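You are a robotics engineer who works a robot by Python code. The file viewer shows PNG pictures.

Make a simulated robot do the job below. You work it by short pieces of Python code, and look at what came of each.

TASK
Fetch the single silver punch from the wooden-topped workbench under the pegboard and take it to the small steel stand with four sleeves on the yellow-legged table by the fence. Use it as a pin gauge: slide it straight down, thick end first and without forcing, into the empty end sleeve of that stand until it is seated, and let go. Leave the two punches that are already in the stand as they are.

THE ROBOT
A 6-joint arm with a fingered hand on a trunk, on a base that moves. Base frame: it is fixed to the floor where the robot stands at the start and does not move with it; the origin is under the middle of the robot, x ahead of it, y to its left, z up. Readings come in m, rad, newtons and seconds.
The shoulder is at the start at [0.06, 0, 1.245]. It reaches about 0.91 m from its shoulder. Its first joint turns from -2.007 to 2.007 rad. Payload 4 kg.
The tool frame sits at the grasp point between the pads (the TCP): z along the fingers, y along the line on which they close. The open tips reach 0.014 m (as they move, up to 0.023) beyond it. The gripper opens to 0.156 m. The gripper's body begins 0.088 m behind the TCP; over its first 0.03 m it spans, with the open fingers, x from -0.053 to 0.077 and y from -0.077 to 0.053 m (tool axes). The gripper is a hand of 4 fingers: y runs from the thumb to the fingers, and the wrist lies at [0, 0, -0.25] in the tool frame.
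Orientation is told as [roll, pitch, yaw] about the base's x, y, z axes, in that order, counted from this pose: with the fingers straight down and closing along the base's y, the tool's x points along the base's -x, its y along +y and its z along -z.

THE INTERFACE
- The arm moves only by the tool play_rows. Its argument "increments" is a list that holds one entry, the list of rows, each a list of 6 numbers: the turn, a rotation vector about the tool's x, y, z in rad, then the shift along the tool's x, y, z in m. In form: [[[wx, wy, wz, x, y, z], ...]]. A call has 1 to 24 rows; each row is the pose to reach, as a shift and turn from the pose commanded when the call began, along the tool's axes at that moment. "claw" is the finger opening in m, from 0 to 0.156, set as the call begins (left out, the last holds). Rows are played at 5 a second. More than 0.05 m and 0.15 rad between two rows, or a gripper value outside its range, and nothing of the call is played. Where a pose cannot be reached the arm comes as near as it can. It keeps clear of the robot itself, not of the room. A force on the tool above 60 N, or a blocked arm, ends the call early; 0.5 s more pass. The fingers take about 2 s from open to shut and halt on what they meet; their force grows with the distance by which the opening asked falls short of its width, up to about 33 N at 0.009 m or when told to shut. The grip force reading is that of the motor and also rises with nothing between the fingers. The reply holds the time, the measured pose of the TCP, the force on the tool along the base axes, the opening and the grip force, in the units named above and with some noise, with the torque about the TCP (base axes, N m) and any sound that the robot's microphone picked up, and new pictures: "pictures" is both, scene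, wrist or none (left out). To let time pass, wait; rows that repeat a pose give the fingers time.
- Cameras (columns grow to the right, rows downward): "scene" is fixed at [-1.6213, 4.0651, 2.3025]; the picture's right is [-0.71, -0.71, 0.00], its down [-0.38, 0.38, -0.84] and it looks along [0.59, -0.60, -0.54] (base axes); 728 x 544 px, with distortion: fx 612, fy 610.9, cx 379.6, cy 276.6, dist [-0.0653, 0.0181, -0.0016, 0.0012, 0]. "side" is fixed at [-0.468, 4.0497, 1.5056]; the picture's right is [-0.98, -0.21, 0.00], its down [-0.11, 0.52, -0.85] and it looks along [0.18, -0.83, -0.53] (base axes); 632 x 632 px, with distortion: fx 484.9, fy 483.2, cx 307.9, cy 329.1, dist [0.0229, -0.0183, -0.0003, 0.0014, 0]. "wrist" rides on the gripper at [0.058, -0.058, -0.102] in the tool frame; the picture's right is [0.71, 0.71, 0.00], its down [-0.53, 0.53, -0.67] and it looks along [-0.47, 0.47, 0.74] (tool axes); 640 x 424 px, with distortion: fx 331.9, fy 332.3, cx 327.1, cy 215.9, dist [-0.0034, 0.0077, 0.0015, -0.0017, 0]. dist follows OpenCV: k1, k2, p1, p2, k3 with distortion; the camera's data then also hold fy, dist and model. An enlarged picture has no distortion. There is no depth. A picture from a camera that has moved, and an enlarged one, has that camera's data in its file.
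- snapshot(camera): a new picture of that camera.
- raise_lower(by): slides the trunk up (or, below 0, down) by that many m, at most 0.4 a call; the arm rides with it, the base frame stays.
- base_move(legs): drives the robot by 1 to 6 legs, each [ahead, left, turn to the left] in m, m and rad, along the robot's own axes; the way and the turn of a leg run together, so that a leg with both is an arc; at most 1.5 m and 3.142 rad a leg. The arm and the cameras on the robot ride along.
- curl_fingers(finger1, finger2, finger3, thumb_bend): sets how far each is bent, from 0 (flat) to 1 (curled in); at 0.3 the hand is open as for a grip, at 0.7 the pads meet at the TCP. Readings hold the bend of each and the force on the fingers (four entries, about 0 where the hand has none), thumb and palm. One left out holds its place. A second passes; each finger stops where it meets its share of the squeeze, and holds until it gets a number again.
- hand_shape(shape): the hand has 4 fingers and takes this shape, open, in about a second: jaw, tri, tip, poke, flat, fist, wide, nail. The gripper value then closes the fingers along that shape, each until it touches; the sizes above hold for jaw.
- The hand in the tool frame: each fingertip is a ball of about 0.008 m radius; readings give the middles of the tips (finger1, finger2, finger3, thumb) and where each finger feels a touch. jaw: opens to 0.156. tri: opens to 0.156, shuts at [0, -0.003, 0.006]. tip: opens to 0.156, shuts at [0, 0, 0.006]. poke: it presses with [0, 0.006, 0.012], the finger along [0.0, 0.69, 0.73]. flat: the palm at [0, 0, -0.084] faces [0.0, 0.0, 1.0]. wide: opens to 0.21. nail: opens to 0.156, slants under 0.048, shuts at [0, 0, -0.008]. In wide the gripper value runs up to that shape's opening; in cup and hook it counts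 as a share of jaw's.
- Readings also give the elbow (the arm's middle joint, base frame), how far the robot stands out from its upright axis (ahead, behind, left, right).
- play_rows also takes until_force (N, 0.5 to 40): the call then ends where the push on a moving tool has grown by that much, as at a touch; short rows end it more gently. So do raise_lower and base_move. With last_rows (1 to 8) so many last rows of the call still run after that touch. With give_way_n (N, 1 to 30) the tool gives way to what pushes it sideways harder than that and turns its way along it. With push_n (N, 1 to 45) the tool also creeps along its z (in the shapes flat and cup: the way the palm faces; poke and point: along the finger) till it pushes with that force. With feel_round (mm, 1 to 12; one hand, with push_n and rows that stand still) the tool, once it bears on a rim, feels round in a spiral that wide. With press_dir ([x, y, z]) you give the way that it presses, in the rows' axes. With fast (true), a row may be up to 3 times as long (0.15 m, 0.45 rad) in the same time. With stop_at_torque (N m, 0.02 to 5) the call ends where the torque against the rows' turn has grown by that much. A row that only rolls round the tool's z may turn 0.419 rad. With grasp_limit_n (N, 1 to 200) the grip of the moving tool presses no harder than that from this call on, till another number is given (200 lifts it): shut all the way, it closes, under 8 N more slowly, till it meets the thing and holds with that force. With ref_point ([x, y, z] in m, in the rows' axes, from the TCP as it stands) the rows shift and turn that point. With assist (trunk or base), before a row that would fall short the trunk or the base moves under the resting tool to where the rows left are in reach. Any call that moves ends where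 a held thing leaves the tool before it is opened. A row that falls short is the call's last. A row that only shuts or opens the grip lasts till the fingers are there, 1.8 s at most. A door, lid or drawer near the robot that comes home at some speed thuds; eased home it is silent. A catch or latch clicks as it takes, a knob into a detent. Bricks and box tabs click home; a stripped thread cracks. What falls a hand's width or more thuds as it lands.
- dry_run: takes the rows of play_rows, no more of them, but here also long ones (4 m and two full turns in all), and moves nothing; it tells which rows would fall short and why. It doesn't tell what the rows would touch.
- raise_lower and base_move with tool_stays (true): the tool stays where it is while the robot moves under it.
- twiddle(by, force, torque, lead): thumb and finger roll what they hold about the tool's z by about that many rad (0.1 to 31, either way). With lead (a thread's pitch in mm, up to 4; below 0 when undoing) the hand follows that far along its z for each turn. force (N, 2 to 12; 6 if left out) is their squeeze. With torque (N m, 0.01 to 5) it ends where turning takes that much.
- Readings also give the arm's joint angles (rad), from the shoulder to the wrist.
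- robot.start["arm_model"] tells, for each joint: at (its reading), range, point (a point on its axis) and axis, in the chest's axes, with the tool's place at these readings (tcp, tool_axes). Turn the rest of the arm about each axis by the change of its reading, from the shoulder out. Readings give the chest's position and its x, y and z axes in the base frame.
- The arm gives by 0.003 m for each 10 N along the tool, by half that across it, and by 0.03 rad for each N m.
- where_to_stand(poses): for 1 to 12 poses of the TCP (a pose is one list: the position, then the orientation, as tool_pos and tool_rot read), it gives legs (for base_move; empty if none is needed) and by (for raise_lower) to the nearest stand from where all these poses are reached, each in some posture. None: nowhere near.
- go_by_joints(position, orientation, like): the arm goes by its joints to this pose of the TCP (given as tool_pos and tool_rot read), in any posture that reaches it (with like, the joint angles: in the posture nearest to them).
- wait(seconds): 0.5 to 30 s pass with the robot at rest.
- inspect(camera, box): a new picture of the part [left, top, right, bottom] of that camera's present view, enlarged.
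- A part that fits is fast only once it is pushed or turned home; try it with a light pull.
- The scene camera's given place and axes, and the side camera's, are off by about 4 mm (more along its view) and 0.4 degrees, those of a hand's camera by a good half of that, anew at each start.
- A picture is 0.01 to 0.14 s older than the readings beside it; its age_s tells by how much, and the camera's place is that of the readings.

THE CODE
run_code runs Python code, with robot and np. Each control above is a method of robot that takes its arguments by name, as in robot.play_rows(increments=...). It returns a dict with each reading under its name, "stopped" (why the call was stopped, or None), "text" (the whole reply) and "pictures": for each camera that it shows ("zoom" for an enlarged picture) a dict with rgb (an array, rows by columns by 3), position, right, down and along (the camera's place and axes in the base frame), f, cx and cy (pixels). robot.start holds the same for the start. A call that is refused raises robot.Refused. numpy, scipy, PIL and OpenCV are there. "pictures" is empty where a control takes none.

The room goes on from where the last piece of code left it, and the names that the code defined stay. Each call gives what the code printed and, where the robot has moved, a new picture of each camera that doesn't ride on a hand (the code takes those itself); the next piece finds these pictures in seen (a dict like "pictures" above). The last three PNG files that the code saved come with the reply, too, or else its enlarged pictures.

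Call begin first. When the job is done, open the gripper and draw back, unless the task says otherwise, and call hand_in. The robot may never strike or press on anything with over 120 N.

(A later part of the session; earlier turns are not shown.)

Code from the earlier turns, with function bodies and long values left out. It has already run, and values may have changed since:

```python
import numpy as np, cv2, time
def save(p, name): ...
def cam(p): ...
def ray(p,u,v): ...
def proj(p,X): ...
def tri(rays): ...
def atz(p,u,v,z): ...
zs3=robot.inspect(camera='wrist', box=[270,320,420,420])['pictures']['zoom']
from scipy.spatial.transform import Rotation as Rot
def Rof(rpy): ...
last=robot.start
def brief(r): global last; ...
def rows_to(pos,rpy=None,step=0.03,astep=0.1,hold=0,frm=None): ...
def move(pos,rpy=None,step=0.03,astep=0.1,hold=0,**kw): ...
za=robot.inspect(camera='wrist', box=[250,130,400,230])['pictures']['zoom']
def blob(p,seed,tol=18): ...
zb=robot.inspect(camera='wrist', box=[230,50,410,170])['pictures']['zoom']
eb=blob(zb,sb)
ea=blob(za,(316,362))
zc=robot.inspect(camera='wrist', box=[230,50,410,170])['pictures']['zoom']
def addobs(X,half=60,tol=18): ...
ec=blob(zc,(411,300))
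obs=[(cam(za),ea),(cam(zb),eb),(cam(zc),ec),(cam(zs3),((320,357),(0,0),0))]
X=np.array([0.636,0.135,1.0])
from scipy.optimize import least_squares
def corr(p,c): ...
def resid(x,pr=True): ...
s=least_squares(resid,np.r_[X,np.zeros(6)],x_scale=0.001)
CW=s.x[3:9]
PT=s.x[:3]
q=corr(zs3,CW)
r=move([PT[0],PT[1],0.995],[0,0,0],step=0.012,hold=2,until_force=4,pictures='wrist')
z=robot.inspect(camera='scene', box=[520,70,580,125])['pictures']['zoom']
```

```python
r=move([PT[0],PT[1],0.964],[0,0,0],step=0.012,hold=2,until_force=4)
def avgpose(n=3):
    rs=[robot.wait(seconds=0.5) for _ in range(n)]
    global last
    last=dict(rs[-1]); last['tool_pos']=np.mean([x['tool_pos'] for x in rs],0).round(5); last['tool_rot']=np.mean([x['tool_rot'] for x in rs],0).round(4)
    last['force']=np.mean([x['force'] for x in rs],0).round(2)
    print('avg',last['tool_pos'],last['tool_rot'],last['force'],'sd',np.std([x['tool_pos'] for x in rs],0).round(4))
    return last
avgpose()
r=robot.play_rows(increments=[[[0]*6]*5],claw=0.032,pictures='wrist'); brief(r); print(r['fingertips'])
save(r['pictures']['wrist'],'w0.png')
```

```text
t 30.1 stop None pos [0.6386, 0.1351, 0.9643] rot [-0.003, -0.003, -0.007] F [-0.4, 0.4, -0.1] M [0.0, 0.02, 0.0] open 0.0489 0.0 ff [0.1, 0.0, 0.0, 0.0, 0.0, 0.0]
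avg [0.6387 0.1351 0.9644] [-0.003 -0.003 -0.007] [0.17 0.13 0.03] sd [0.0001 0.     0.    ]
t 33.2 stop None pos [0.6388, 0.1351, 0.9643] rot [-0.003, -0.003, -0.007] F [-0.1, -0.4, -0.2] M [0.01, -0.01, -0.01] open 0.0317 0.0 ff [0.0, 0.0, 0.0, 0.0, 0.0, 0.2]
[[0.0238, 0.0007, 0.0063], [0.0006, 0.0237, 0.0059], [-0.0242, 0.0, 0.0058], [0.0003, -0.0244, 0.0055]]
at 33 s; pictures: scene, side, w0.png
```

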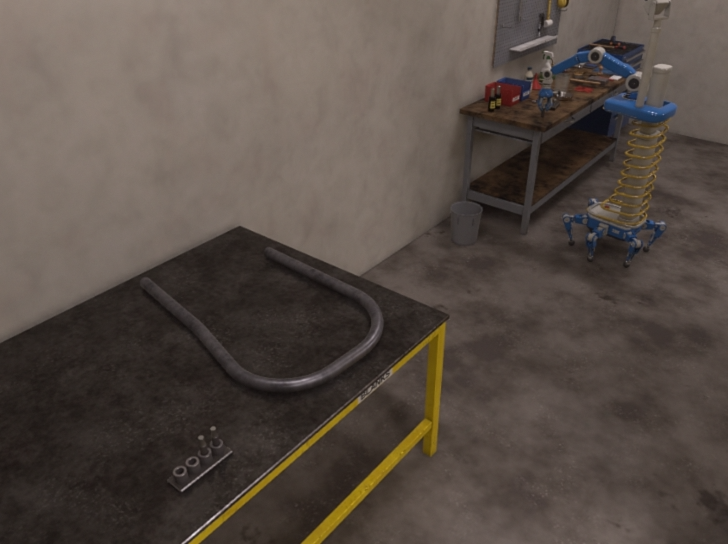

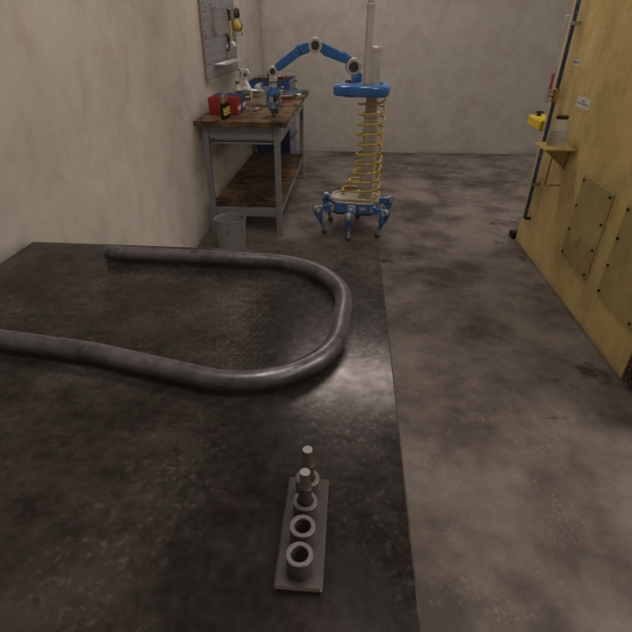

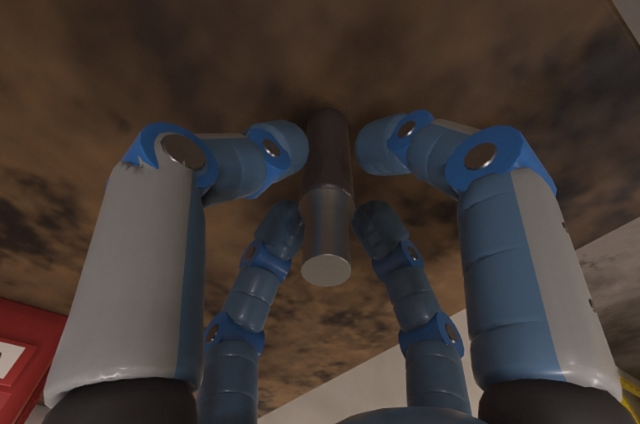

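```python
BOX=[180,95,480,295]
zref=robot.inspect(camera='wrist',box=BOX)['pictures']['zoom']; save(zref,'z0.png')
r=robot.play_rows(increments=[[[0]*6]*10],claw=0.0,grasp_limit_n=6); brief(r); print(r['fingertips'])
r=robot.play_rows(increments=[[[0]*6]*6],claw=0.0,grasp_limit_n=22); brief(r); print(r['text'])
z=robot.inspect(camera='wrist',box=BOX)['pictures']['zoom']; save(z,'z1.png')
```

```text
t 36.0 stop None pos [0.6389, 0.1348, 0.9641] rot [-0.003, -0.003, -0.007] F [0.4, -0.2, 0.3] M [-0.01, -0.01, -0.02] open 0.0154 6.0 ff [3.8, 5.7, 5.7, 0.0, 7.5, 0.0]
[[0.0145, -0.0003, 0.0066], [-0.0011, 0.0169, 0.006], [-0.0179, -0.0003, 0.0061], [0.0001, -0.0155, 0.007]]
t 37.3 stop None pos [0.6383, 0.135, 0.9638] rot [-0.003, -0.003, -0.007] F [0.3, 0.2, -0.2] M [0.01, 0.0, -0.03] open 0.0153 22.0 ff [17.5, 19.9, 19.7, 0.0, 21.6, 0.0]
clock: 37.3
tool_pos: [0.6383, 0.135, 0.9638]
tool_rot: [-0.003, -0.003, -0.007]
force: [0.3, 0.2, -0.2]
mean force: [0.21, -0.36, 0.26]
moment: [0.01, 0.0, -0.03]
opening: 0.0153
finger_force: 22.0
shape: jaw
bend: [0.67, 0.66, 0.66, 0.67]
finger forces: [17.5, 19.9, 19.7, 0.0, 21.6, 0.0]
fingertips: [[0.0137, -0.0006, 0.0051], [-0.0011, 0.0169, 0.006], [-0.0172, 0.0002, 0.0053], [0.0001, -0.0139, 0.006]]
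touch: [[0.0089, -0.0002, 0.0043], [0.0003, 0.0122, 0.0064], [-0.0121, 0.0008, 0.0057], [-0.0001, -0.0097, 0.006]]
joint angles: [-0.229, 1.009, 0.0, 1.155, -0.003, 0.974, -1.335]
elbow: [0.3355, 0.0655, 1.379]
joints allow a turn about the tool's z of: [4.363, -1.571]
trunk travel left (down, up): [-0.8, 0.19]
robot x, y, heading: [-0.0004, -0.0004, 0.005]
stands out: [0.699, 0.325, 0.372, 0.372]
chest position: [0.0, -0.0003, 1.2443]
chest axes: [[1.0, 0.0, -0.0002], [0.0, 1.0, 0.0], [0.0002, 0.0, 1.0]]
at 37 s; pictures: scene, side, z0.png, z1.png
```

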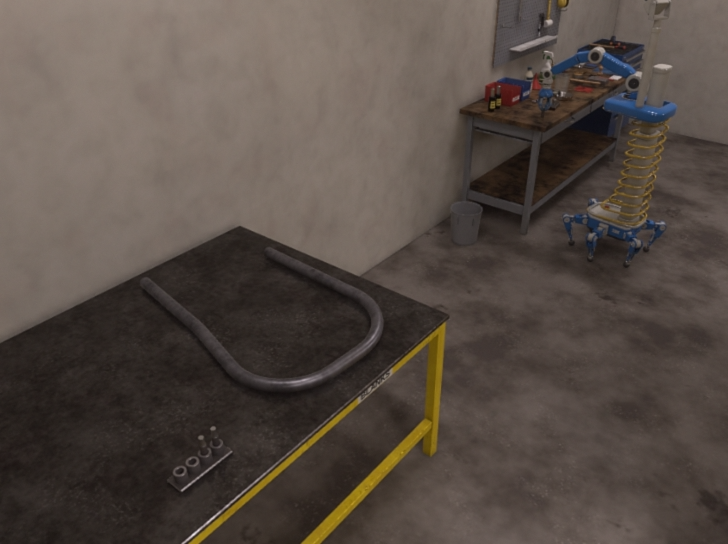

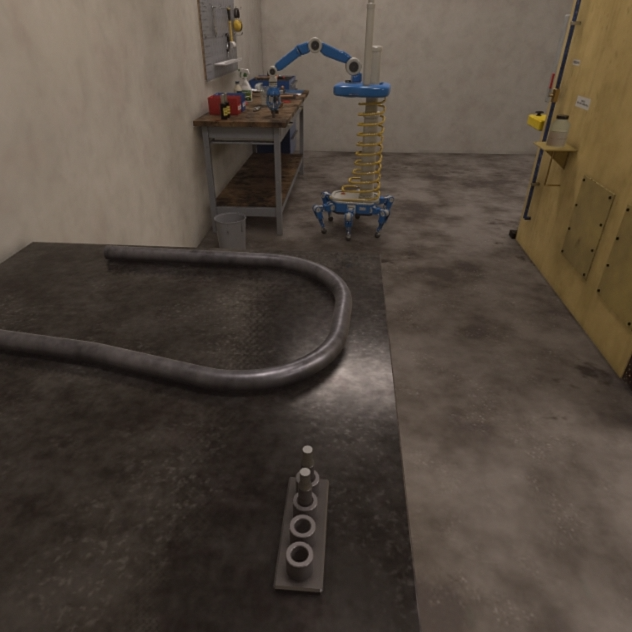

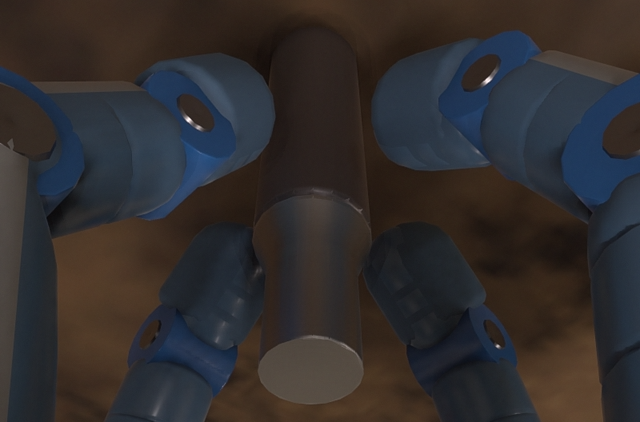

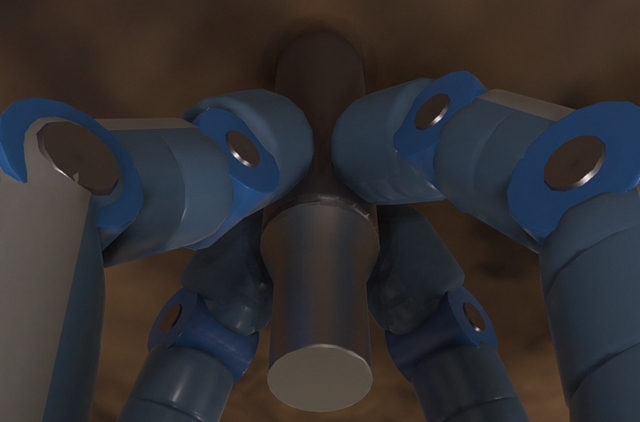

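```python
p=np.array(last['tool_pos'])
r=move(p+[0,0,0.03],None,step=0.006,hold=2)
r=move(p+[0,0,0.14],None,step=0.02,hold=3); print(r['text'])
z=robot.inspect(camera='wrist',box=BOX)['pictures']['zoom']; save(z,'z1.png')
z=robot.inspect(camera='scene', box=[515,55,585,115])['pictures']['zoom']; save(z,'z2.png')
```

```text
t 39.0 stop None pos [0.6388, 0.134, 0.9945] rot [-0.003, -0.003, -0.007] F [0.1, 1.2, -2.9] M [-0.01, -0.02, -0.03] open 0.0153 21.4 ff [17.5, 19.8, 19.6, 0.0, 21.4, 0.1]
t 41.1 stop None pos [0.6367, 0.136, 1.1058] rot [-0.003, -0.003, -0.007] F [-0.3, 0.0, -2.9] M [0.02, 0.02, -0.01] open 0.0153 22.3 ff [16.5, 19.7, 19.9, 0.0, 22.5, 0.1]
clock: 41.1
tool_pos: [0.6367, 0.136, 1.1058]
tool_rot: [-0.003, -0.003, -0.007]
force: [-0.3, 0.0, -2.9]
mean force: [-0.18, 0.06, -2.23]
moment: [0.02, 0.02, -0.01]
opening: 0.0153
finger_force: 22.3
shape: jaw
bend: [0.67, 0.66, 0.66, 0.67]
finger forces: [16.5, 19.7, 19.9, 0.0, 22.5, 0.1]
fingertips: [[0.0137, -0.0006, 0.0051], [-0.0011, 0.0169, 0.006], [-0.0172, 0.0002, 0.0053], [0.0001, -0.0139, 0.006]]
touch: [[0.009, -0.0002, 0.0051], [0.0006, 0.012, 0.0052], [-0.0132, 0.0004, 0.0059], [-0.0004, -0.0099, 0.0064]]
joint angles: [-0.232, 0.806, 0.0, 1.093, -0.002, 1.239, -1.333]
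elbow: [0.3011, 0.0568, 1.4332]
joints allow a turn about the tool's z of: [4.189, -1.571]
trunk travel left (down, up): [-0.8, 0.19]
robot x, y, heading: [-0.0004, -0.0004, 0.005]
stands out: [0.697, 0.325, 0.372, 0.372]
chest position: [-0.0003, -0.0004, 1.2443]
chest axes: [[1.0, 0.0, 0.0001], [0.0, 1.0, 0.0], [-0.0001, 0.0, 1.0]]
at 41 s; pictures: scene, side, z1.png, z2.png
```

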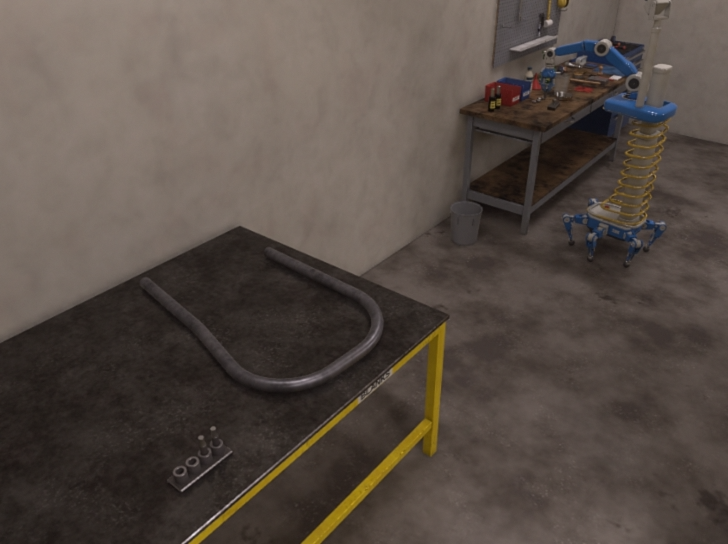

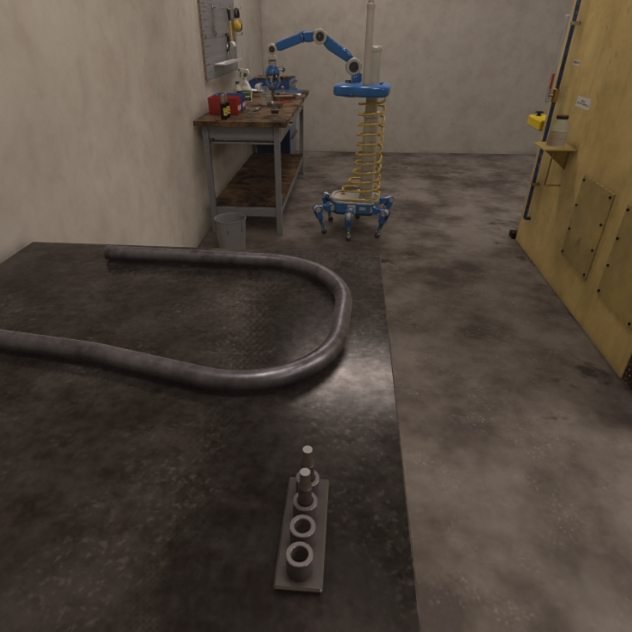

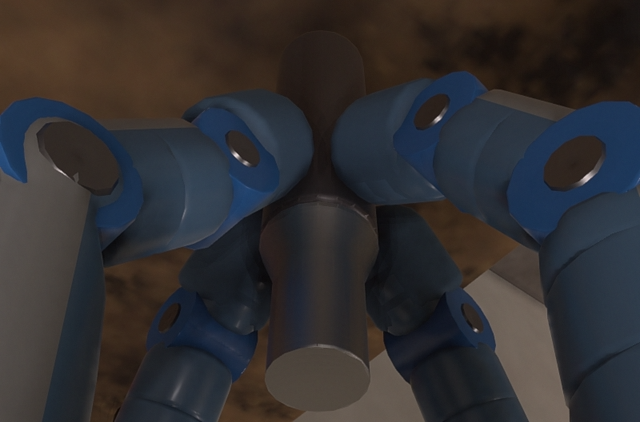

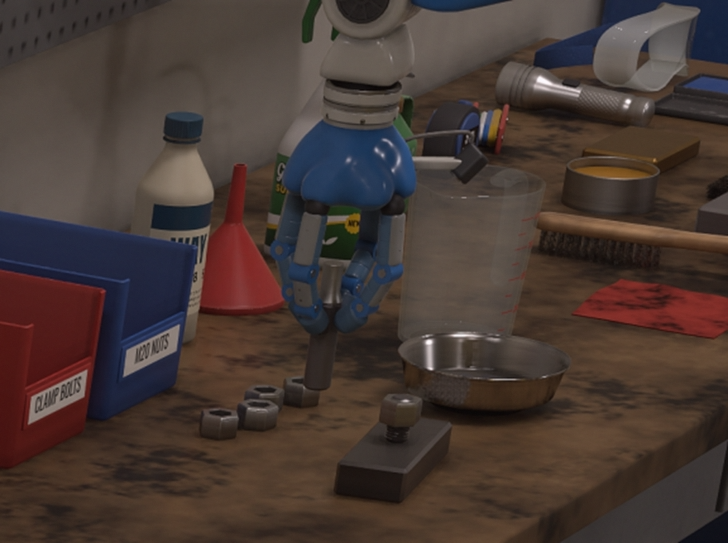

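```python
r=move([0.36,0.05,1.12],[0,0,0.6],step=0.02,hold=2); print(r['stands out'],r['joint angles'])
TH=0.123; nn=np.array([np.cos(TH),np.sin(TH)]); uu=np.array([-np.sin(TH),np.cos(TH)])
def drive(n,u,th=TH,**kw):
    x,y,h=last['robot x, y, heading']
    d=n*nn+u*uu-np.array([x,y])
    a=np.array([np.cos(h),np.sin(h)]); l=np.array([-np.sin(h),np.cos(h)])
    legs=[[float(d@a),float(d@l),0.0]]
    if abs(th-h)>0.02: legs.append([0,0,float(th-h)])
    r=robot.base_move(legs=legs,**kw); brief(r); p=np.array(r['robot x, y, heading']); print('base',p,'n,u',p[:2]@nn,p[:2]@uu,r['stands out']); return r
r=drive(-0.55,1.2)
z=robot.inspect(camera='wrist',box=BOX)['pictures']['zoom']; save(z,'z1.png')
```

```text
t 42.1 stop stopped in row 4: the held thing left the tool; the commanded pose is now the measured one pos [0.6072, 0.1272, 1.1072] rot [-0.003, -0.007, 0.068] F [0.9, 0.5, -0.2] M [-0.03, 0.02, -0.02] open 0.0028 0.2 ff [0.0, 0.0, 0.0, 0.1, 0.1, 0.0]
[0.664, 0.325, 0.372, 0.372] [-0.227, 0.679, 0.0, 1.3, -0.002, 1.154, -1.41]
t 58.5 stop None pos [-0.0958, 1.3193, 1.1083] rot [-0.001, -0.008, 0.181] F [0.3, -1.1, 0.0] M [0.0, 0.02, -0.01] open 0.0 21.7 ff [0.0, 0.0, 0.1, 0.1, 0.0, 0.0]
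base [-0.6883  1.1278  0.106 ] n,u -0.5447300320892309 1.2037270962058073 [0.661, 0.32, 0.372, 0.371]
at 58 s; pictures: scene, side, z1.png
```

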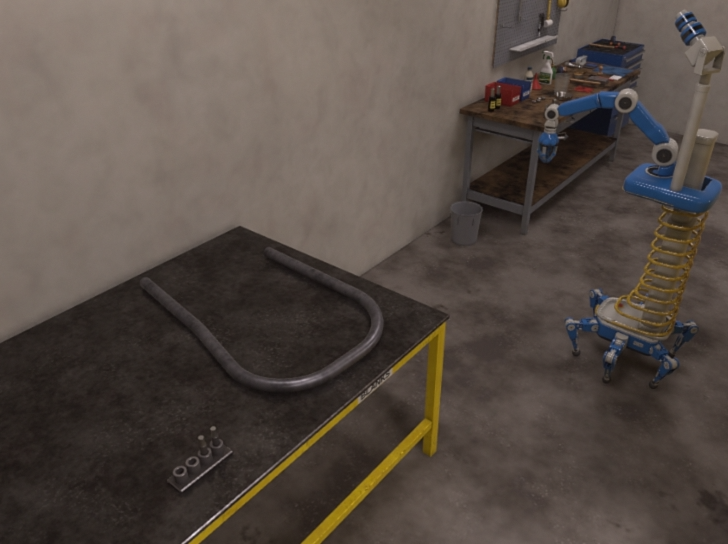

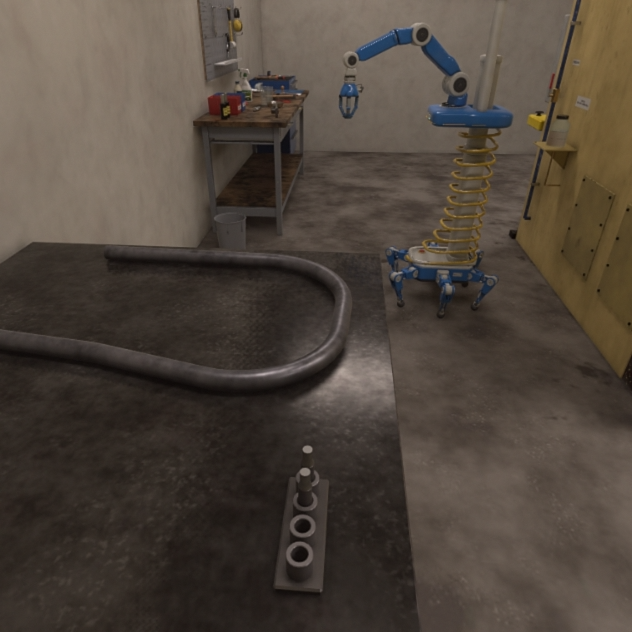

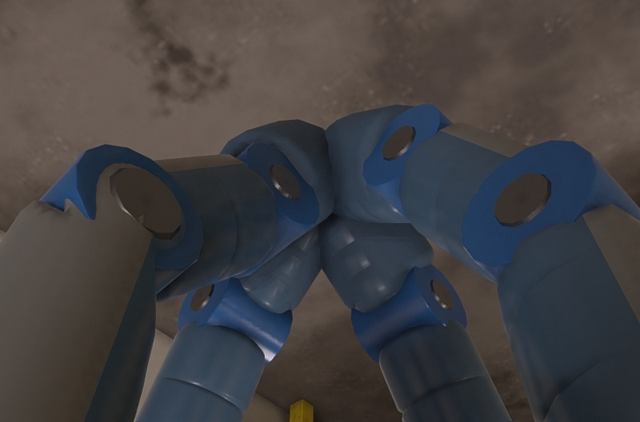

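```python
z1=robot.inspect(camera='scene', box=[470,70,590,160])['pictures']['zoom']; save(z1,'z1.png')
z2=robot.inspect(camera='side', box=[215,65,315,145])['pictures']['zoom']; save(z2,'z2.png')
z3=robot.inspect(camera='scene', box=[440,150,680,330])['pictures']['zoom']; save(z3,'z3.png')
```

```text
at 58 s; pictures: z1.png, z2.png, z3.png
```

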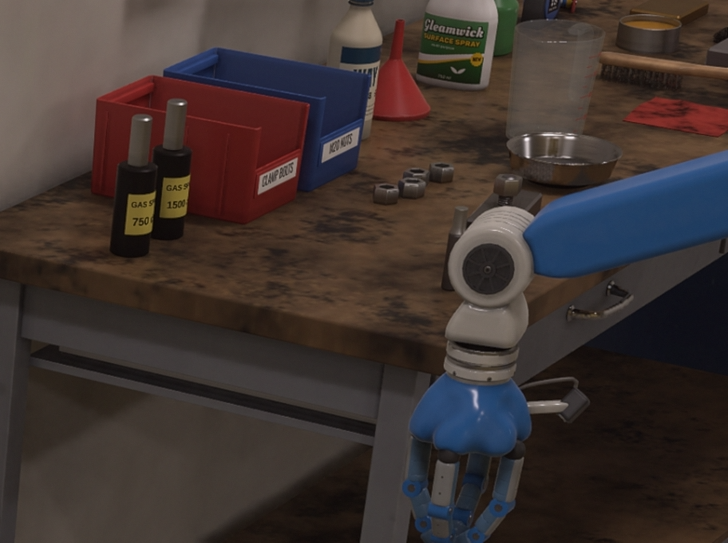

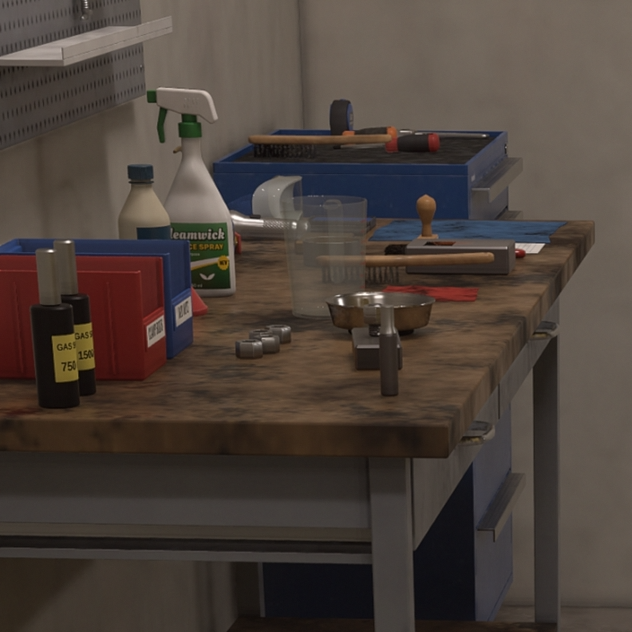

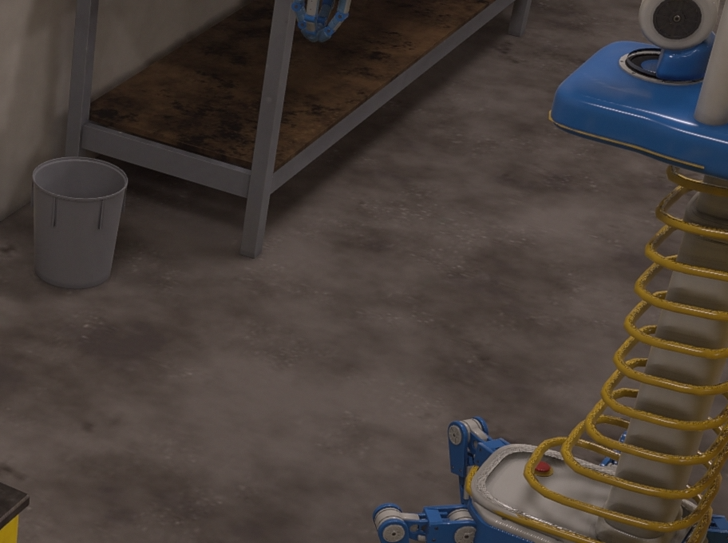

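```python
def chk(r):
    if r['stopped']: print(r['text']); raise RuntimeError(r['stopped'])
    return r
x,y,h=last['robot x, y, heading']
chk(move([x+0.40*np.cos(h),y+0.40*np.sin(h),1.13],[0,0,h],step=0.03,hold=2,claw=0.10)); print(last['stands out'])
def goto(x,y,th,**kw):
    x0,y0,h=last['robot x, y, heading']
    legs=[]
    if abs(th-h)>0.02: legs.append([0,0,float(th-h)]); h=th
    d=np.array([x-x0,y-y0]); a=np.array([np.cos(h),np.sin(h)]); l=np.array([-np.sin(h),np.cos(h)])
    legs.append([float(d@a),float(d@l),0.0])
    r=robot.base_move(legs=legs,**kw); brief(r); p=np.array(r['robot x, y, heading']); print('base',p,'n,u',p[:2]@nn,p[:2]@uu,r['stands out']); return r
chk(goto(-0.10,0.10,0.0))
chk(goto(0.0,0.10,0.0))
r=chk(move([0.56,0.07,1.10],[0,0,0],hold=2,pictures='wrist')); save(r['pictures']['wrist'],'w0.png')
z1=robot.inspect(camera='scene', box=[470,70,590,160])['pictures']['zoom']; save(z1,'z1.png')
```

```text
t 61.3 stop None pos [-0.2924, 1.1708, 1.1282] rot [0.0, 0.0, 0.105] F [1.0, 0.1, -0.6] M [0.01, 0.03, -0.01] open 0.1001 0.0 ff [0.1, 0.0, 0.0, 0.1, 0.0, 0.0]
[0.48, 0.32, 0.372, 0.371]
t 75.5 stop None pos [0.3012, 0.1073, 1.1282] rot [-0.004, 0.001, -0.003] F [0.5, 0.3, -0.1] M [-0.05, 0.02, 0.01] open 0.1001 0.0 ff [0.0, 0.0, 0.0, 0.1, 0.0, 0.1]
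base [-0.0958  0.1068  0.006 ] n,u -0.08197293246395466 0.11774684005636808 [0.48, 0.335, 0.373, 0.373]
t 78.0 stop None pos [0.3978, 0.0996, 1.1286] rot [-0.002, 0.0, -0.003] F [0.1, -1.1, 1.2] M [0.04, -0.01, -0.01] open 0.1001 0.0 ff [0.0, 0.0, 0.0, 0.0, 0.0, 0.0]
base [0.0005 0.1006 0.002 ] n,u 0.012838845572513718 0.09977862518778831 [0.479, 0.327, 0.373, 0.373]
t 80.9 stop None pos [0.5606, 0.0701, 1.1003] rot [-0.004, 0.0, -0.003] F [0.7, -1.1, -0.1] M [0.02, -0.01, 0.0] open 0.1001 0.1 ff [0.1, 0.1, 0.0, 0.0, 0.0, 0.0]
at 81 s; pictures: scene, side, w0.png, z1.png
```

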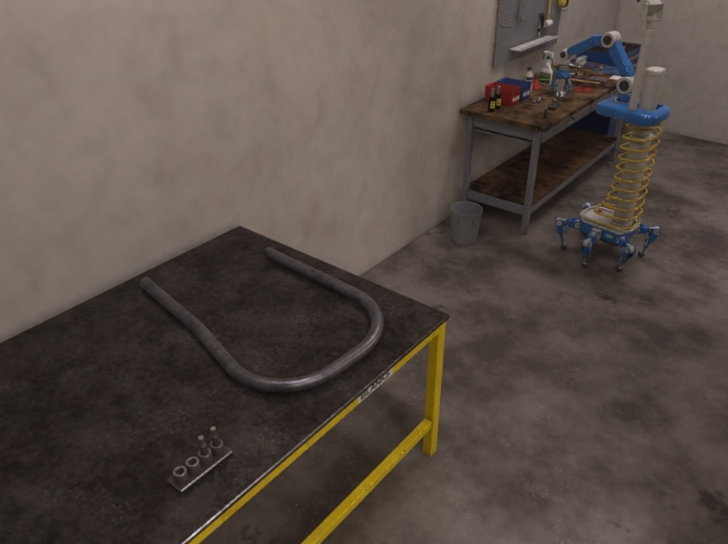

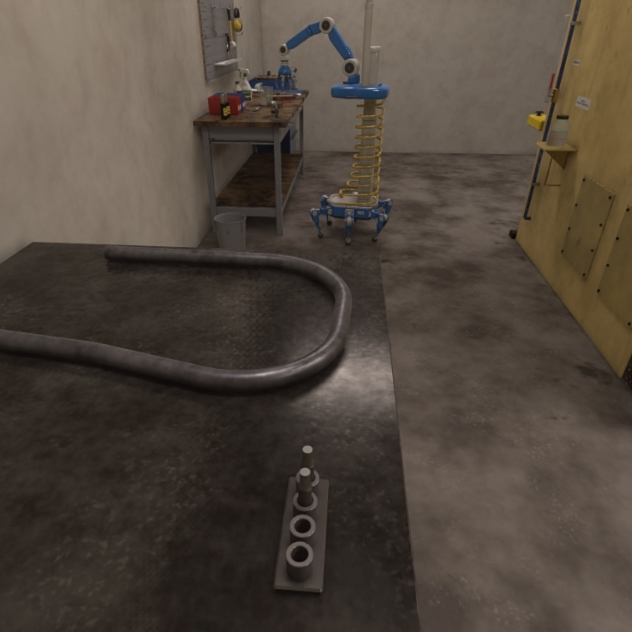

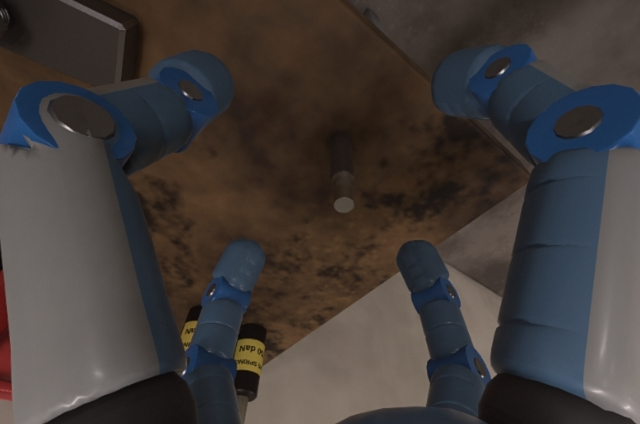

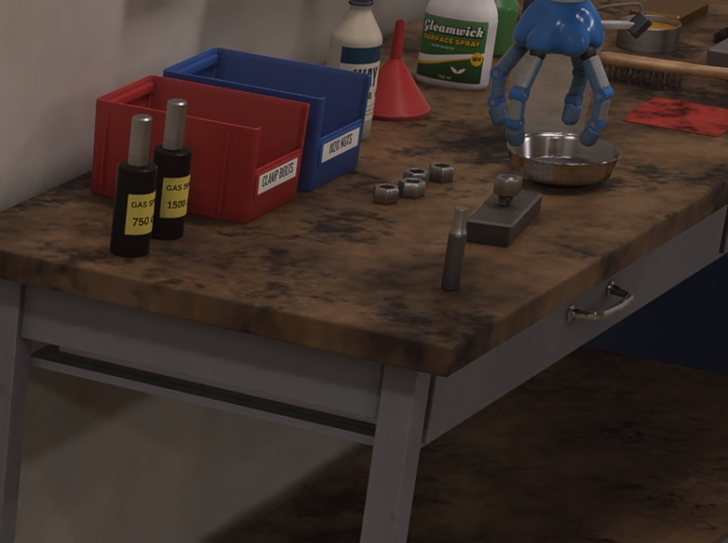

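```python
w=last['pictures']['wrist']
X=atz(corr(w,CW),344,205,1.0025); print(X)
obs_old=obs; obs=[]
addobs(X)
chk(move([X[0],X[1],1.05],[0,0,-np.pi/2],hold=2)); addobs(X)
chk(move([X[0],X[1],1.05],[0,0,0],hold=2)); z=addobs(X); save(z,'z1.png')
for p,e in obs: print(atz(corr(p,CW),*e[0],1.0025))
print(tri([ray(corr(p,CW),*e[0]) for p,e in obs]))
```

```text
[0.6131838  0.13970275 1.0025    ]
[329.3 203.5] [53.9 69.7] [321.2 212.2]
t 85.4 stop None pos [0.612, 0.1413, 1.0513] rot [-0.001, -0.001, -1.563] F [0.1, 0.3, 1.1] M [0.02, 0.01, 0.0] open 0.1001 0.0 ff [0.0, 0.0, 0.0, 0.0, 0.0, 0.1]
[335.5 203.9] [ 94.9 105.4] [321.1 212.9]
t 89.0 stop None pos [0.6147, 0.1397, 1.0486] rot [0.008, -0.001, -0.006] F [-0.6, -0.4, 0.3] M [-0.01, -0.03, 0.03] open 0.1001 0.1 ff [0.0, 0.0, 0.1, 0.0, 0.1, 0.0]
[321.4 206. ] [ 98.6 108.8] [319.3 214.2]
[0.61309175 0.1394109  1.0025    ]
[0.61326772 0.13991841 1.0025    ]
[0.61431191 0.13863353 1.0025    ]
(array([0.61396171, 0.13947883, 1.00160839]), [0.0006231475428333694, 0.00029834217651437175, 0.0008488454819277016])
at 89 s; pictures: scene, side, z1.png
```

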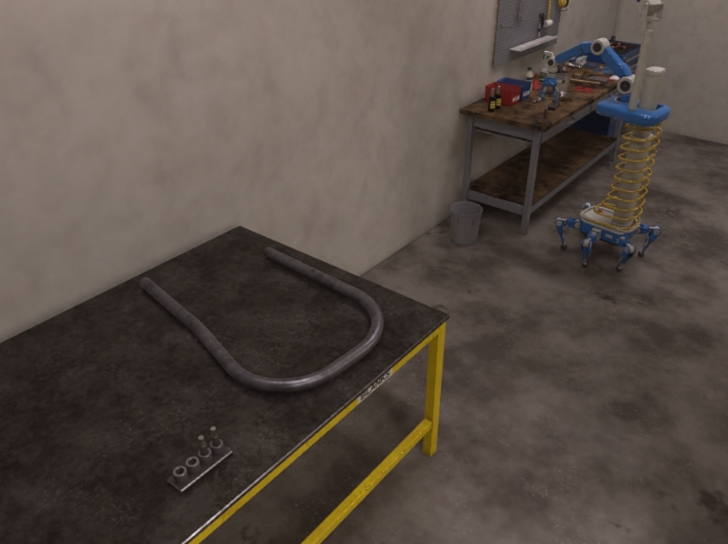

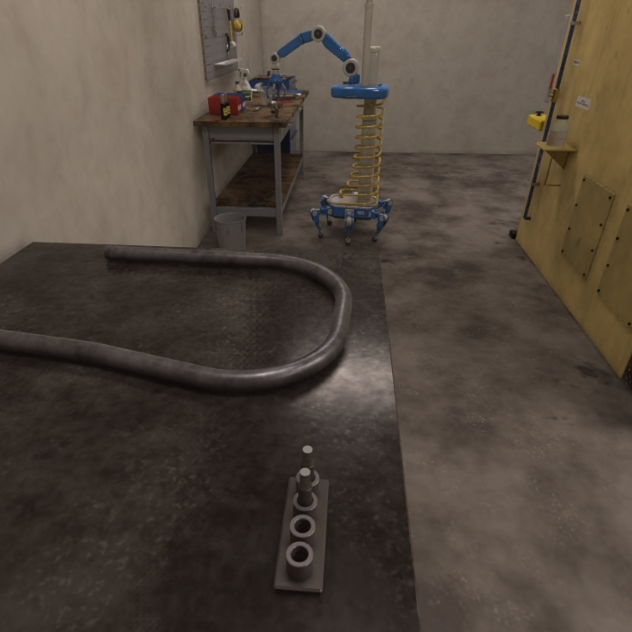

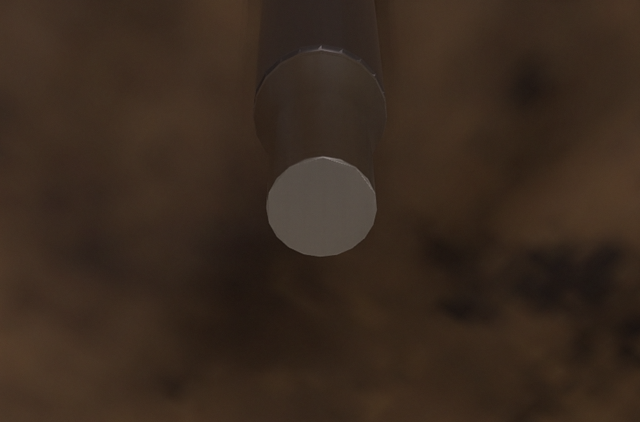

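```python
PT=np.array([0.6137,0.1394,1.0025])
chk(move([PT[0],PT[1],1.02],[0,0,0],hold=6,claw=0.05))
chk(move([PT[0],PT[1],0.9605],[0,0,0],step=0.012,hold=2,until_force=4))
def hand(r):
    print('  open',r['opening'],'ff',r['finger forces'],'bend',r['bend'],'\n  tips',r['fingertips'],'\n  touch',r.get('touch'))
for c in [0.032,0.026,0.0225,0.019,0.0155]:
    r=robot.play_rows(increments=[[[0]*6]*5],claw=c,grasp_limit_n=200); print(c); brief(r); hand(r)
z=robot.inspect(camera='wrist',box=BOX)['pictures']['zoom']; save(z,'z1.png')
```

```text
t 90.6 stop None pos [0.6131, 0.1381, 1.0196] rot [-0.006, -0.001, 0.003] F [-0.2, -0.8, 0.6] M [0.04, 0.01, -0.01] open 0.0498 0.0 ff [0.1, 0.1, 0.0, 0.0, 0.0, 0.0]
t 93.5 stop None pos [0.6132, 0.14, 0.9616] rot [0.0, 0.005, -0.005] F [0.4, 0.4, -0.4] M [0.02, -0.03, 0.0] open 0.0501 0.0 ff [0.0, 0.0, 0.0, 0.0, 0.0, 0.1]
0.032
t 95.3 stop None pos [0.6132, 0.1399, 0.9616] rot [0.0, 0.005, -0.005] F [0.4, 0.5, -0.7] M [-0.02, 0.0, 0.0] open 0.0326 0.0 ff [0.1, 0.1, 0.0, 0.0, 0.1, 0.0]
  open 0.0326 ff [0.1, 0.1, 0.0, 0.0, 0.1, 0.0] bend [0.62, 0.62, 0.62, 0.62] 
  tips [[0.0241, 0.0005, 0.0062], [0.0004, 0.0235, 0.0062], [-0.0237, 0.0002, 0.0056], [0.0, -0.0241, 0.0058]] 
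  touch None
0.026
t 96.9 stop None pos [0.613, 0.1399, 0.9617] rot [0.0, 0.005, -0.005] F [-0.6, -0.5, 0.1] M [0.0, 0.0, 0.01] open 0.0263 0.1 ff [0.0, 0.0, 0.0, 0.1, 0.0, 0.0]
  open 0.0263 ff [0.0, 0.0, 0.0, 0.1, 0.0, 0.0] bend [0.63, 0.63, 0.63, 0.64] 
  tips [[0.0207, 0.0, 0.0065], [0.0009, 0.0212, 0.0053], [-0.0214, 0.0003, 0.0062], [0.0004, -0.0208, 0.0067]] 
  touch None
0.0225
t 98.5 stop None pos [0.6133, 0.1399, 0.9614] rot [0.0, 0.005, -0.005] F [0.2, -0.9, -0.6] M [-0.01, 0.0, -0.04] open 0.0243 6.6 ff [2.7, 2.5, 3.4, 0.0, 2.5, 0.1]
  open 0.0243 ff [2.7, 2.5, 3.4, 0.0, 2.5, 0.1] bend [0.67, 0.66, 0.66, 0.64] 
  tips [[0.0158, -0.0003, 0.0041], [0.0001, 0.0163, 0.0045], [-0.0185, -0.0001, 0.005], [-0.0008, -0.0176, 0.0054]] 
  touch [[0.0105, 0.0011, 0.0043], [-0.0011, 0.0095, 0.0042], [-0.0129, -0.0012, 0.0047], [0.0006, -0.0109, 0.0049]]
0.019
t 100.2 stop None pos [0.6135, 0.1399, 0.9619] rot [0.0, 0.005, -0.005] F [0.4, 0.2, 0.5] M [-0.03, 0.0, 0.01] open 0.0243 14.9 ff [10.5, 10.2, 11.2, 0.0, 10.6, 0.1]
  open 0.0243 ff [10.5, 10.2, 11.2, 0.0, 10.6, 0.1] bend [0.68, 0.67, 0.66, 0.64] 
  tips [[0.0149, 0.0005, 0.0038], [0.0, 0.0164, 0.004], [-0.0174, 0.0005, 0.0039], [-0.0001, -0.016, 0.0037]] 
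  touch [[0.0104, 0.0001, 0.0036], [-0.0003, 0.0102, 0.004], [-0.0116, -0.001, 0.0038], [0.0005, -0.0104, 0.0041]]
0.0155
t 101.4 stop None pos [0.6135, 0.1399, 0.9619] rot [0.0, 0.005, -0.005] F [0.2, -0.1, -0.5] M [-0.05, -0.03, 0.0] open 0.025 23.2 ff [16.8, 17.3, 17.8, 0.0, 17.9, 0.1]
  open 0.025 ff [16.8, 17.3, 17.8, 0.0, 17.9, 0.1] bend [0.68, 0.68, 0.67, 0.64] 
  tips [[0.0149, 0.0005, 0.0038], [0.0003, 0.015, 0.0042], [-0.0153, -0.0008, 0.0034], [-0.0001, -0.016, 0.0037]] 
  touch [[0.0096, -0.0006, 0.0035], [0.0004, 0.0097, 0.0042], [-0.0118, -0.0009, 0.0043], [-0.0008, -0.0112, 0.0039]]
at 101 s; pictures: scene, side, z1.png
```

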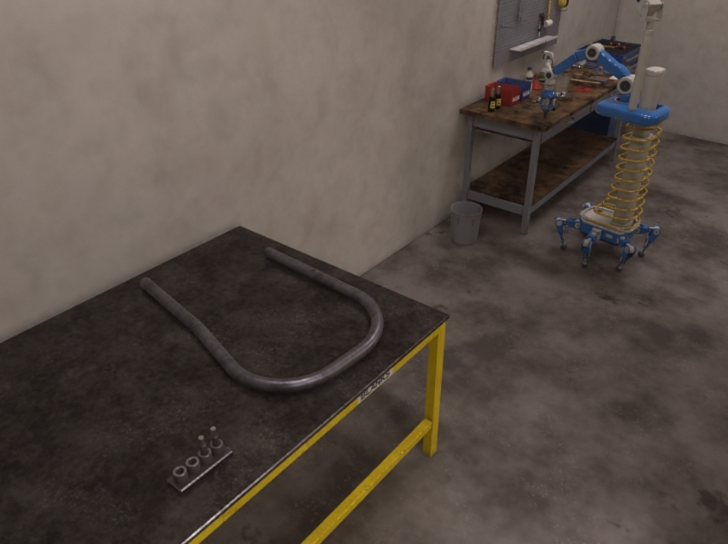

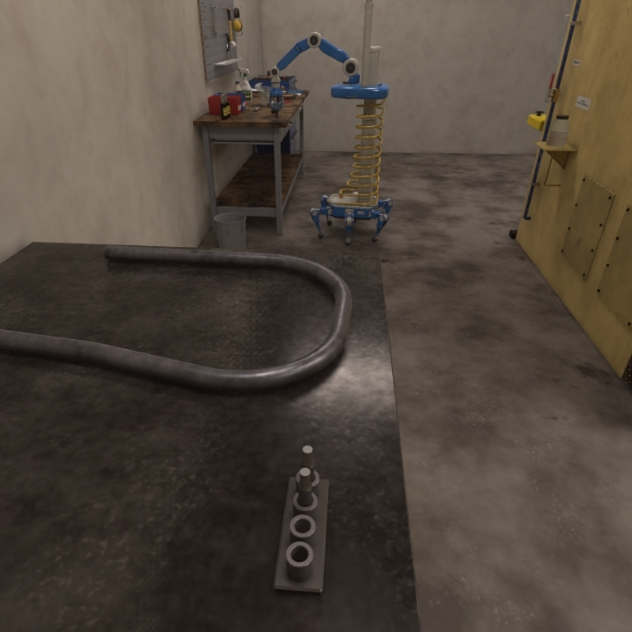

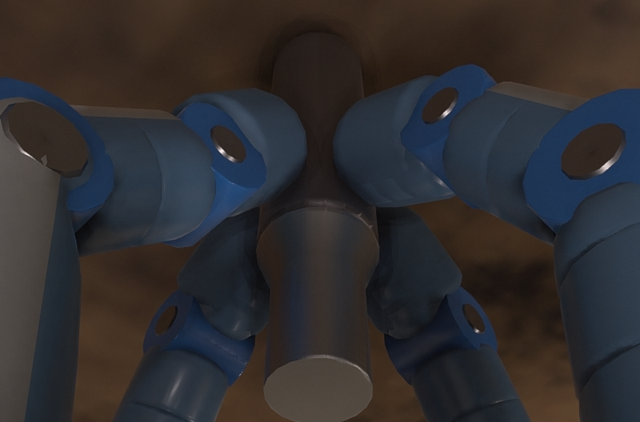

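```python
TB=[267,200,387,320]
def toptrack(show=None):
    z=robot.inspect(camera='wrist',box=[237,210,417,330])['pictures']['zoom']
    if show: save(z,show)
    try:
        e=blob(z,(320,235),10); print('  top',np.round(e[0],1),np.round(e[1],1))
    except Exception as ex: print(ex)
    return z
def rel(rows,**kw):
    r=robot.play_rows(increments=[[list(map(float,x)) for x in rows]],**kw); brief(r); return r
z0=toptrack('z0.png')
chk(rel([[0,0,0,0,0,-0.0025],[0,0,0,0,0,-0.005]]+[[0,0,0,0,0,-0.005]]*3)); toptrack()
r=chk(robot.wait(seconds=8)); brief(r); hand(r); toptrack()
chk(rel([[0,0,0.02*k,0.004*k,0,0] for k in (1,2,3,3,2,1,0,0)])); toptrack()
chk(rel([[0,0,0,0,0.004*k,0] for k in (1,2,3,3,2,1,0,0)])); hand(last); toptrack('z1.png');
```

```text
top [328.1 246. ] [115.7 178.9]
t 102.6 stop None pos [0.6139, 0.1404, 0.9654] rot [0.0, 0.005, -0.005] F [0.4, -0.7, -2.8] M [-0.01, 0.0, 0.01] open 0.025 32.8 ff [25.8, 25.8, 26.7, 0.1, 26.4, 0.0]
  top [328.9 251.4] [111.9 179.4]
t 110.6 stop None pos [0.6139, 0.1404, 0.9654] rot [0.0, 0.005, -0.005] F [-0.4, -1.3, -2.5] M [0.05, -0.02, 0.0] open 0.025 32.9 ff [25.6, 25.6, 27.9, 0.0, 27.6, 0.0]
  open 0.025 ff [25.6, 25.6, 27.9, 0.0, 27.6, 0.0] bend [0.68, 0.68, 0.67, 0.64] 
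  tips [[0.0137, 0.0, 0.003], [-0.0001, 0.0143, 0.003], [-0.0153, -0.0007, 0.0037], [-0.0001, -0.016, 0.0037]] 
  touch [[0.0102, 0.0002, 0.0037], [-0.0003, 0.0101, 0.003], [-0.0125, -0.0011, 0.0045], [0.0, -0.0105, 0.0043]]
  top [323.6 252.8] [117.  183.5]
t 112.6 stop None pos [0.6146, 0.14, 0.9671] rot [0.0, 0.005, -0.005] F [-0.2, -0.5, -1.6] M [0.01, 0.0, 0.01] open 0.0254 32.8 ff [27.0, 25.5, 28.2, 0.0, 27.0, 0.0]
  top [322.7 252.7] [117.  181.9]
t 114.3 stop None pos [0.6139, 0.1406, 0.9665] rot [0.002, 0.005, -0.005] F [0.0, -0.5, -2.2] M [0.05, 0.04, 0.01] open 0.0254 33.0 ff [27.0, 25.5, 28.2, 0.1, 27.0, 0.0]
  open 0.0254 ff [27.0, 25.5, 28.2, 0.1, 27.0, 0.0] bend [0.68, 0.68, 0.67, 0.64] 
  tips [[0.0137, 0.0, 0.003], [-0.0001, 0.0143, 0.003], [-0.0153, -0.0007, 0.0037], [-0.0001, -0.016, 0.0037]] 
  touch [[0.0105, -0.0001, 0.0032], [0.0002, 0.0099, 0.0028], [-0.0117, -0.0012, 0.0044], [-0.0005, -0.0111, 0.0035]]
  top [322.7 252.9] [117.6 182.7]
at 114 s; pictures: scene, side, z0.png, z1.png
```

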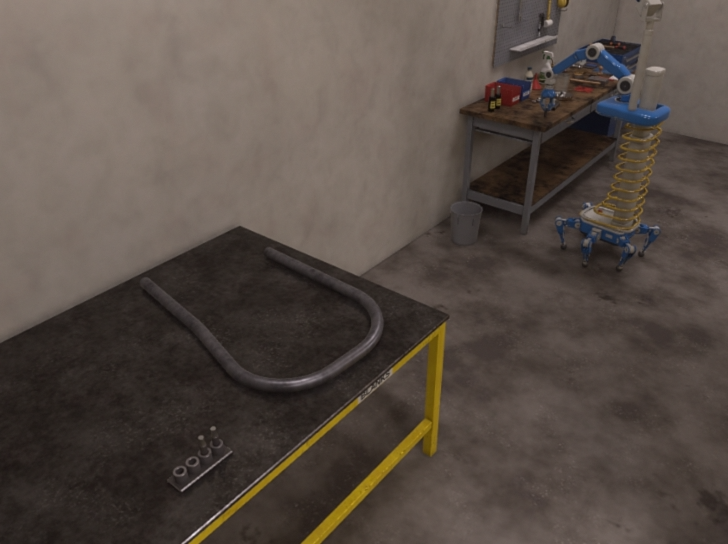

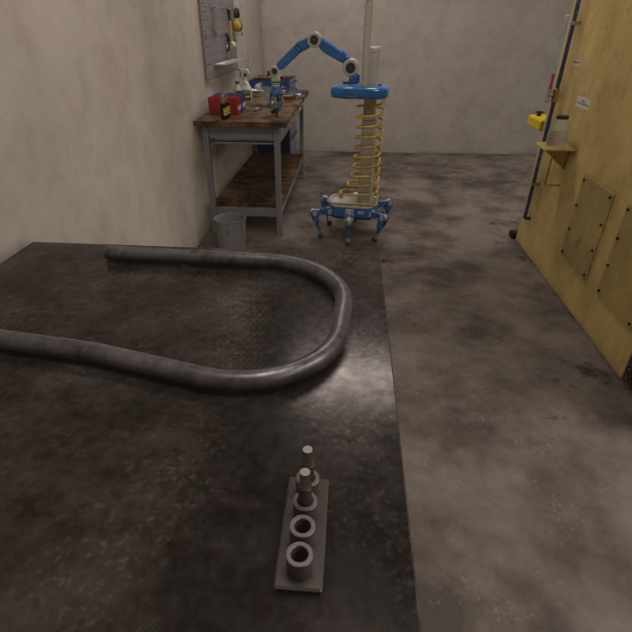

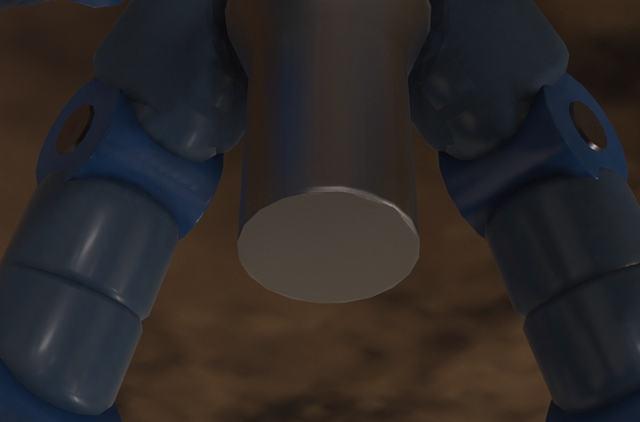

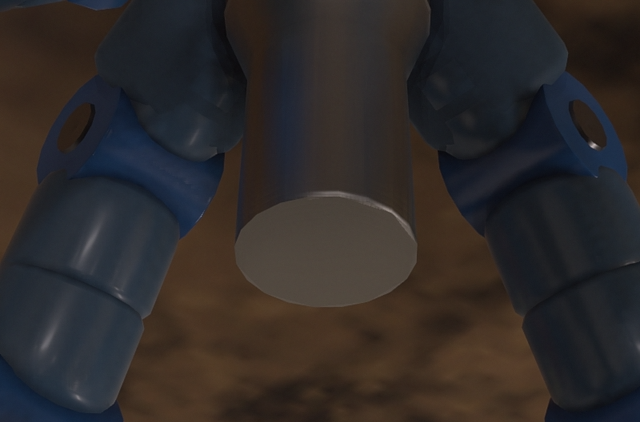

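```python
chk(rel([[0,0,-0.04*k,-0.02*k,0.004*k,0] for k in (1,2,3,3,3,2,1,0,0,0)])); toptrack()
chk(rel([[0,0,0.1*k,0,0,0] for k in (1,2,3,3,2,1,0,-1,-2,-3,-3,-2,-1,0,0)])); toptrack()
r=chk(robot.wait(seconds=15)); brief(r); toptrack()
chk(rel([[0,0,0,0,0,-0.005]]*3))
r=chk(robot.base_move(legs=[[0,0.05,0],[0,-0.05,0]])); brief(r); hand(r); toptrack('z1.png');
```

```text
t 116.6 stop None pos [0.6142, 0.1405, 0.9667] rot [0.002, -0.004, 0.002] F [0.6, -0.5, -2.7] M [0.02, 0.01, 0.01] open 0.0254 33.0 ff [26.9, 25.3, 28.0, 0.0, 26.9, 0.0]
  top [321.8 252.9] [115.9 181.7]
t 120.0 stop None pos [0.6137, 0.1408, 0.9673] rot [0.001, 0.0, -0.003] F [0.6, -0.6, -3.4] M [0.0, 0.01, 0.01] open 0.0254 32.9 ff [27.2, 25.1, 28.6, 0.0, 26.7, 0.0]
  top [323.9 252.3] [116.5 182.2]
t 135.0 stop None pos [0.6136, 0.1408, 0.9673] rot [0.001, 0.0, -0.003] F [0.4, 0.4, -2.1] M [-0.06, -0.04, 0.0] open 0.0252 33.2 ff [27.5, 24.9, 29.1, 0.0, 26.4, 0.0]
  top [323.7 252.1] [116.8 182.8]
t 135.7 stop None pos [0.6137, 0.1404, 0.9711] rot [0.001, 0.0, -0.003] F [-1.6, 0.3, -3.5] M [-0.01, 0.02, 0.0] open 0.0252 33.0 ff [27.5, 24.8, 29.2, 0.0, 26.3, 0.1]
t 138.6 stop None pos [0.6134, 0.1414, 0.9723] rot [0.001, 0.0, -0.003] F [-0.1, -0.1, -2.6] M [-0.01, 0.01, 0.02] open 0.0252 32.8 ff [27.6, 24.6, 29.5, 0.0, 26.6, 0.0]
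  open 0.0252 ff [27.6, 24.6, 29.5, 0.0, 26.6, 0.0] bend [0.68, 0.68, 0.67, 0.64] 
  tips [[0.0146, -0.0011, 0.0031], [-0.0001, 0.0143, 0.003], [-0.0164, -0.0006, 0.0028], [-0.0001, -0.016, 0.0037]] 
  touch [[0.0102, -0.0005, 0.0034], [-0.0007, 0.01, 0.0033], [-0.0108, -0.0012, 0.0033], [0.0008, -0.0114, 0.0037]]
  top [325.  249.3] [115.1 181.1]
at 139 s; pictures: scene, side, z1.png
```

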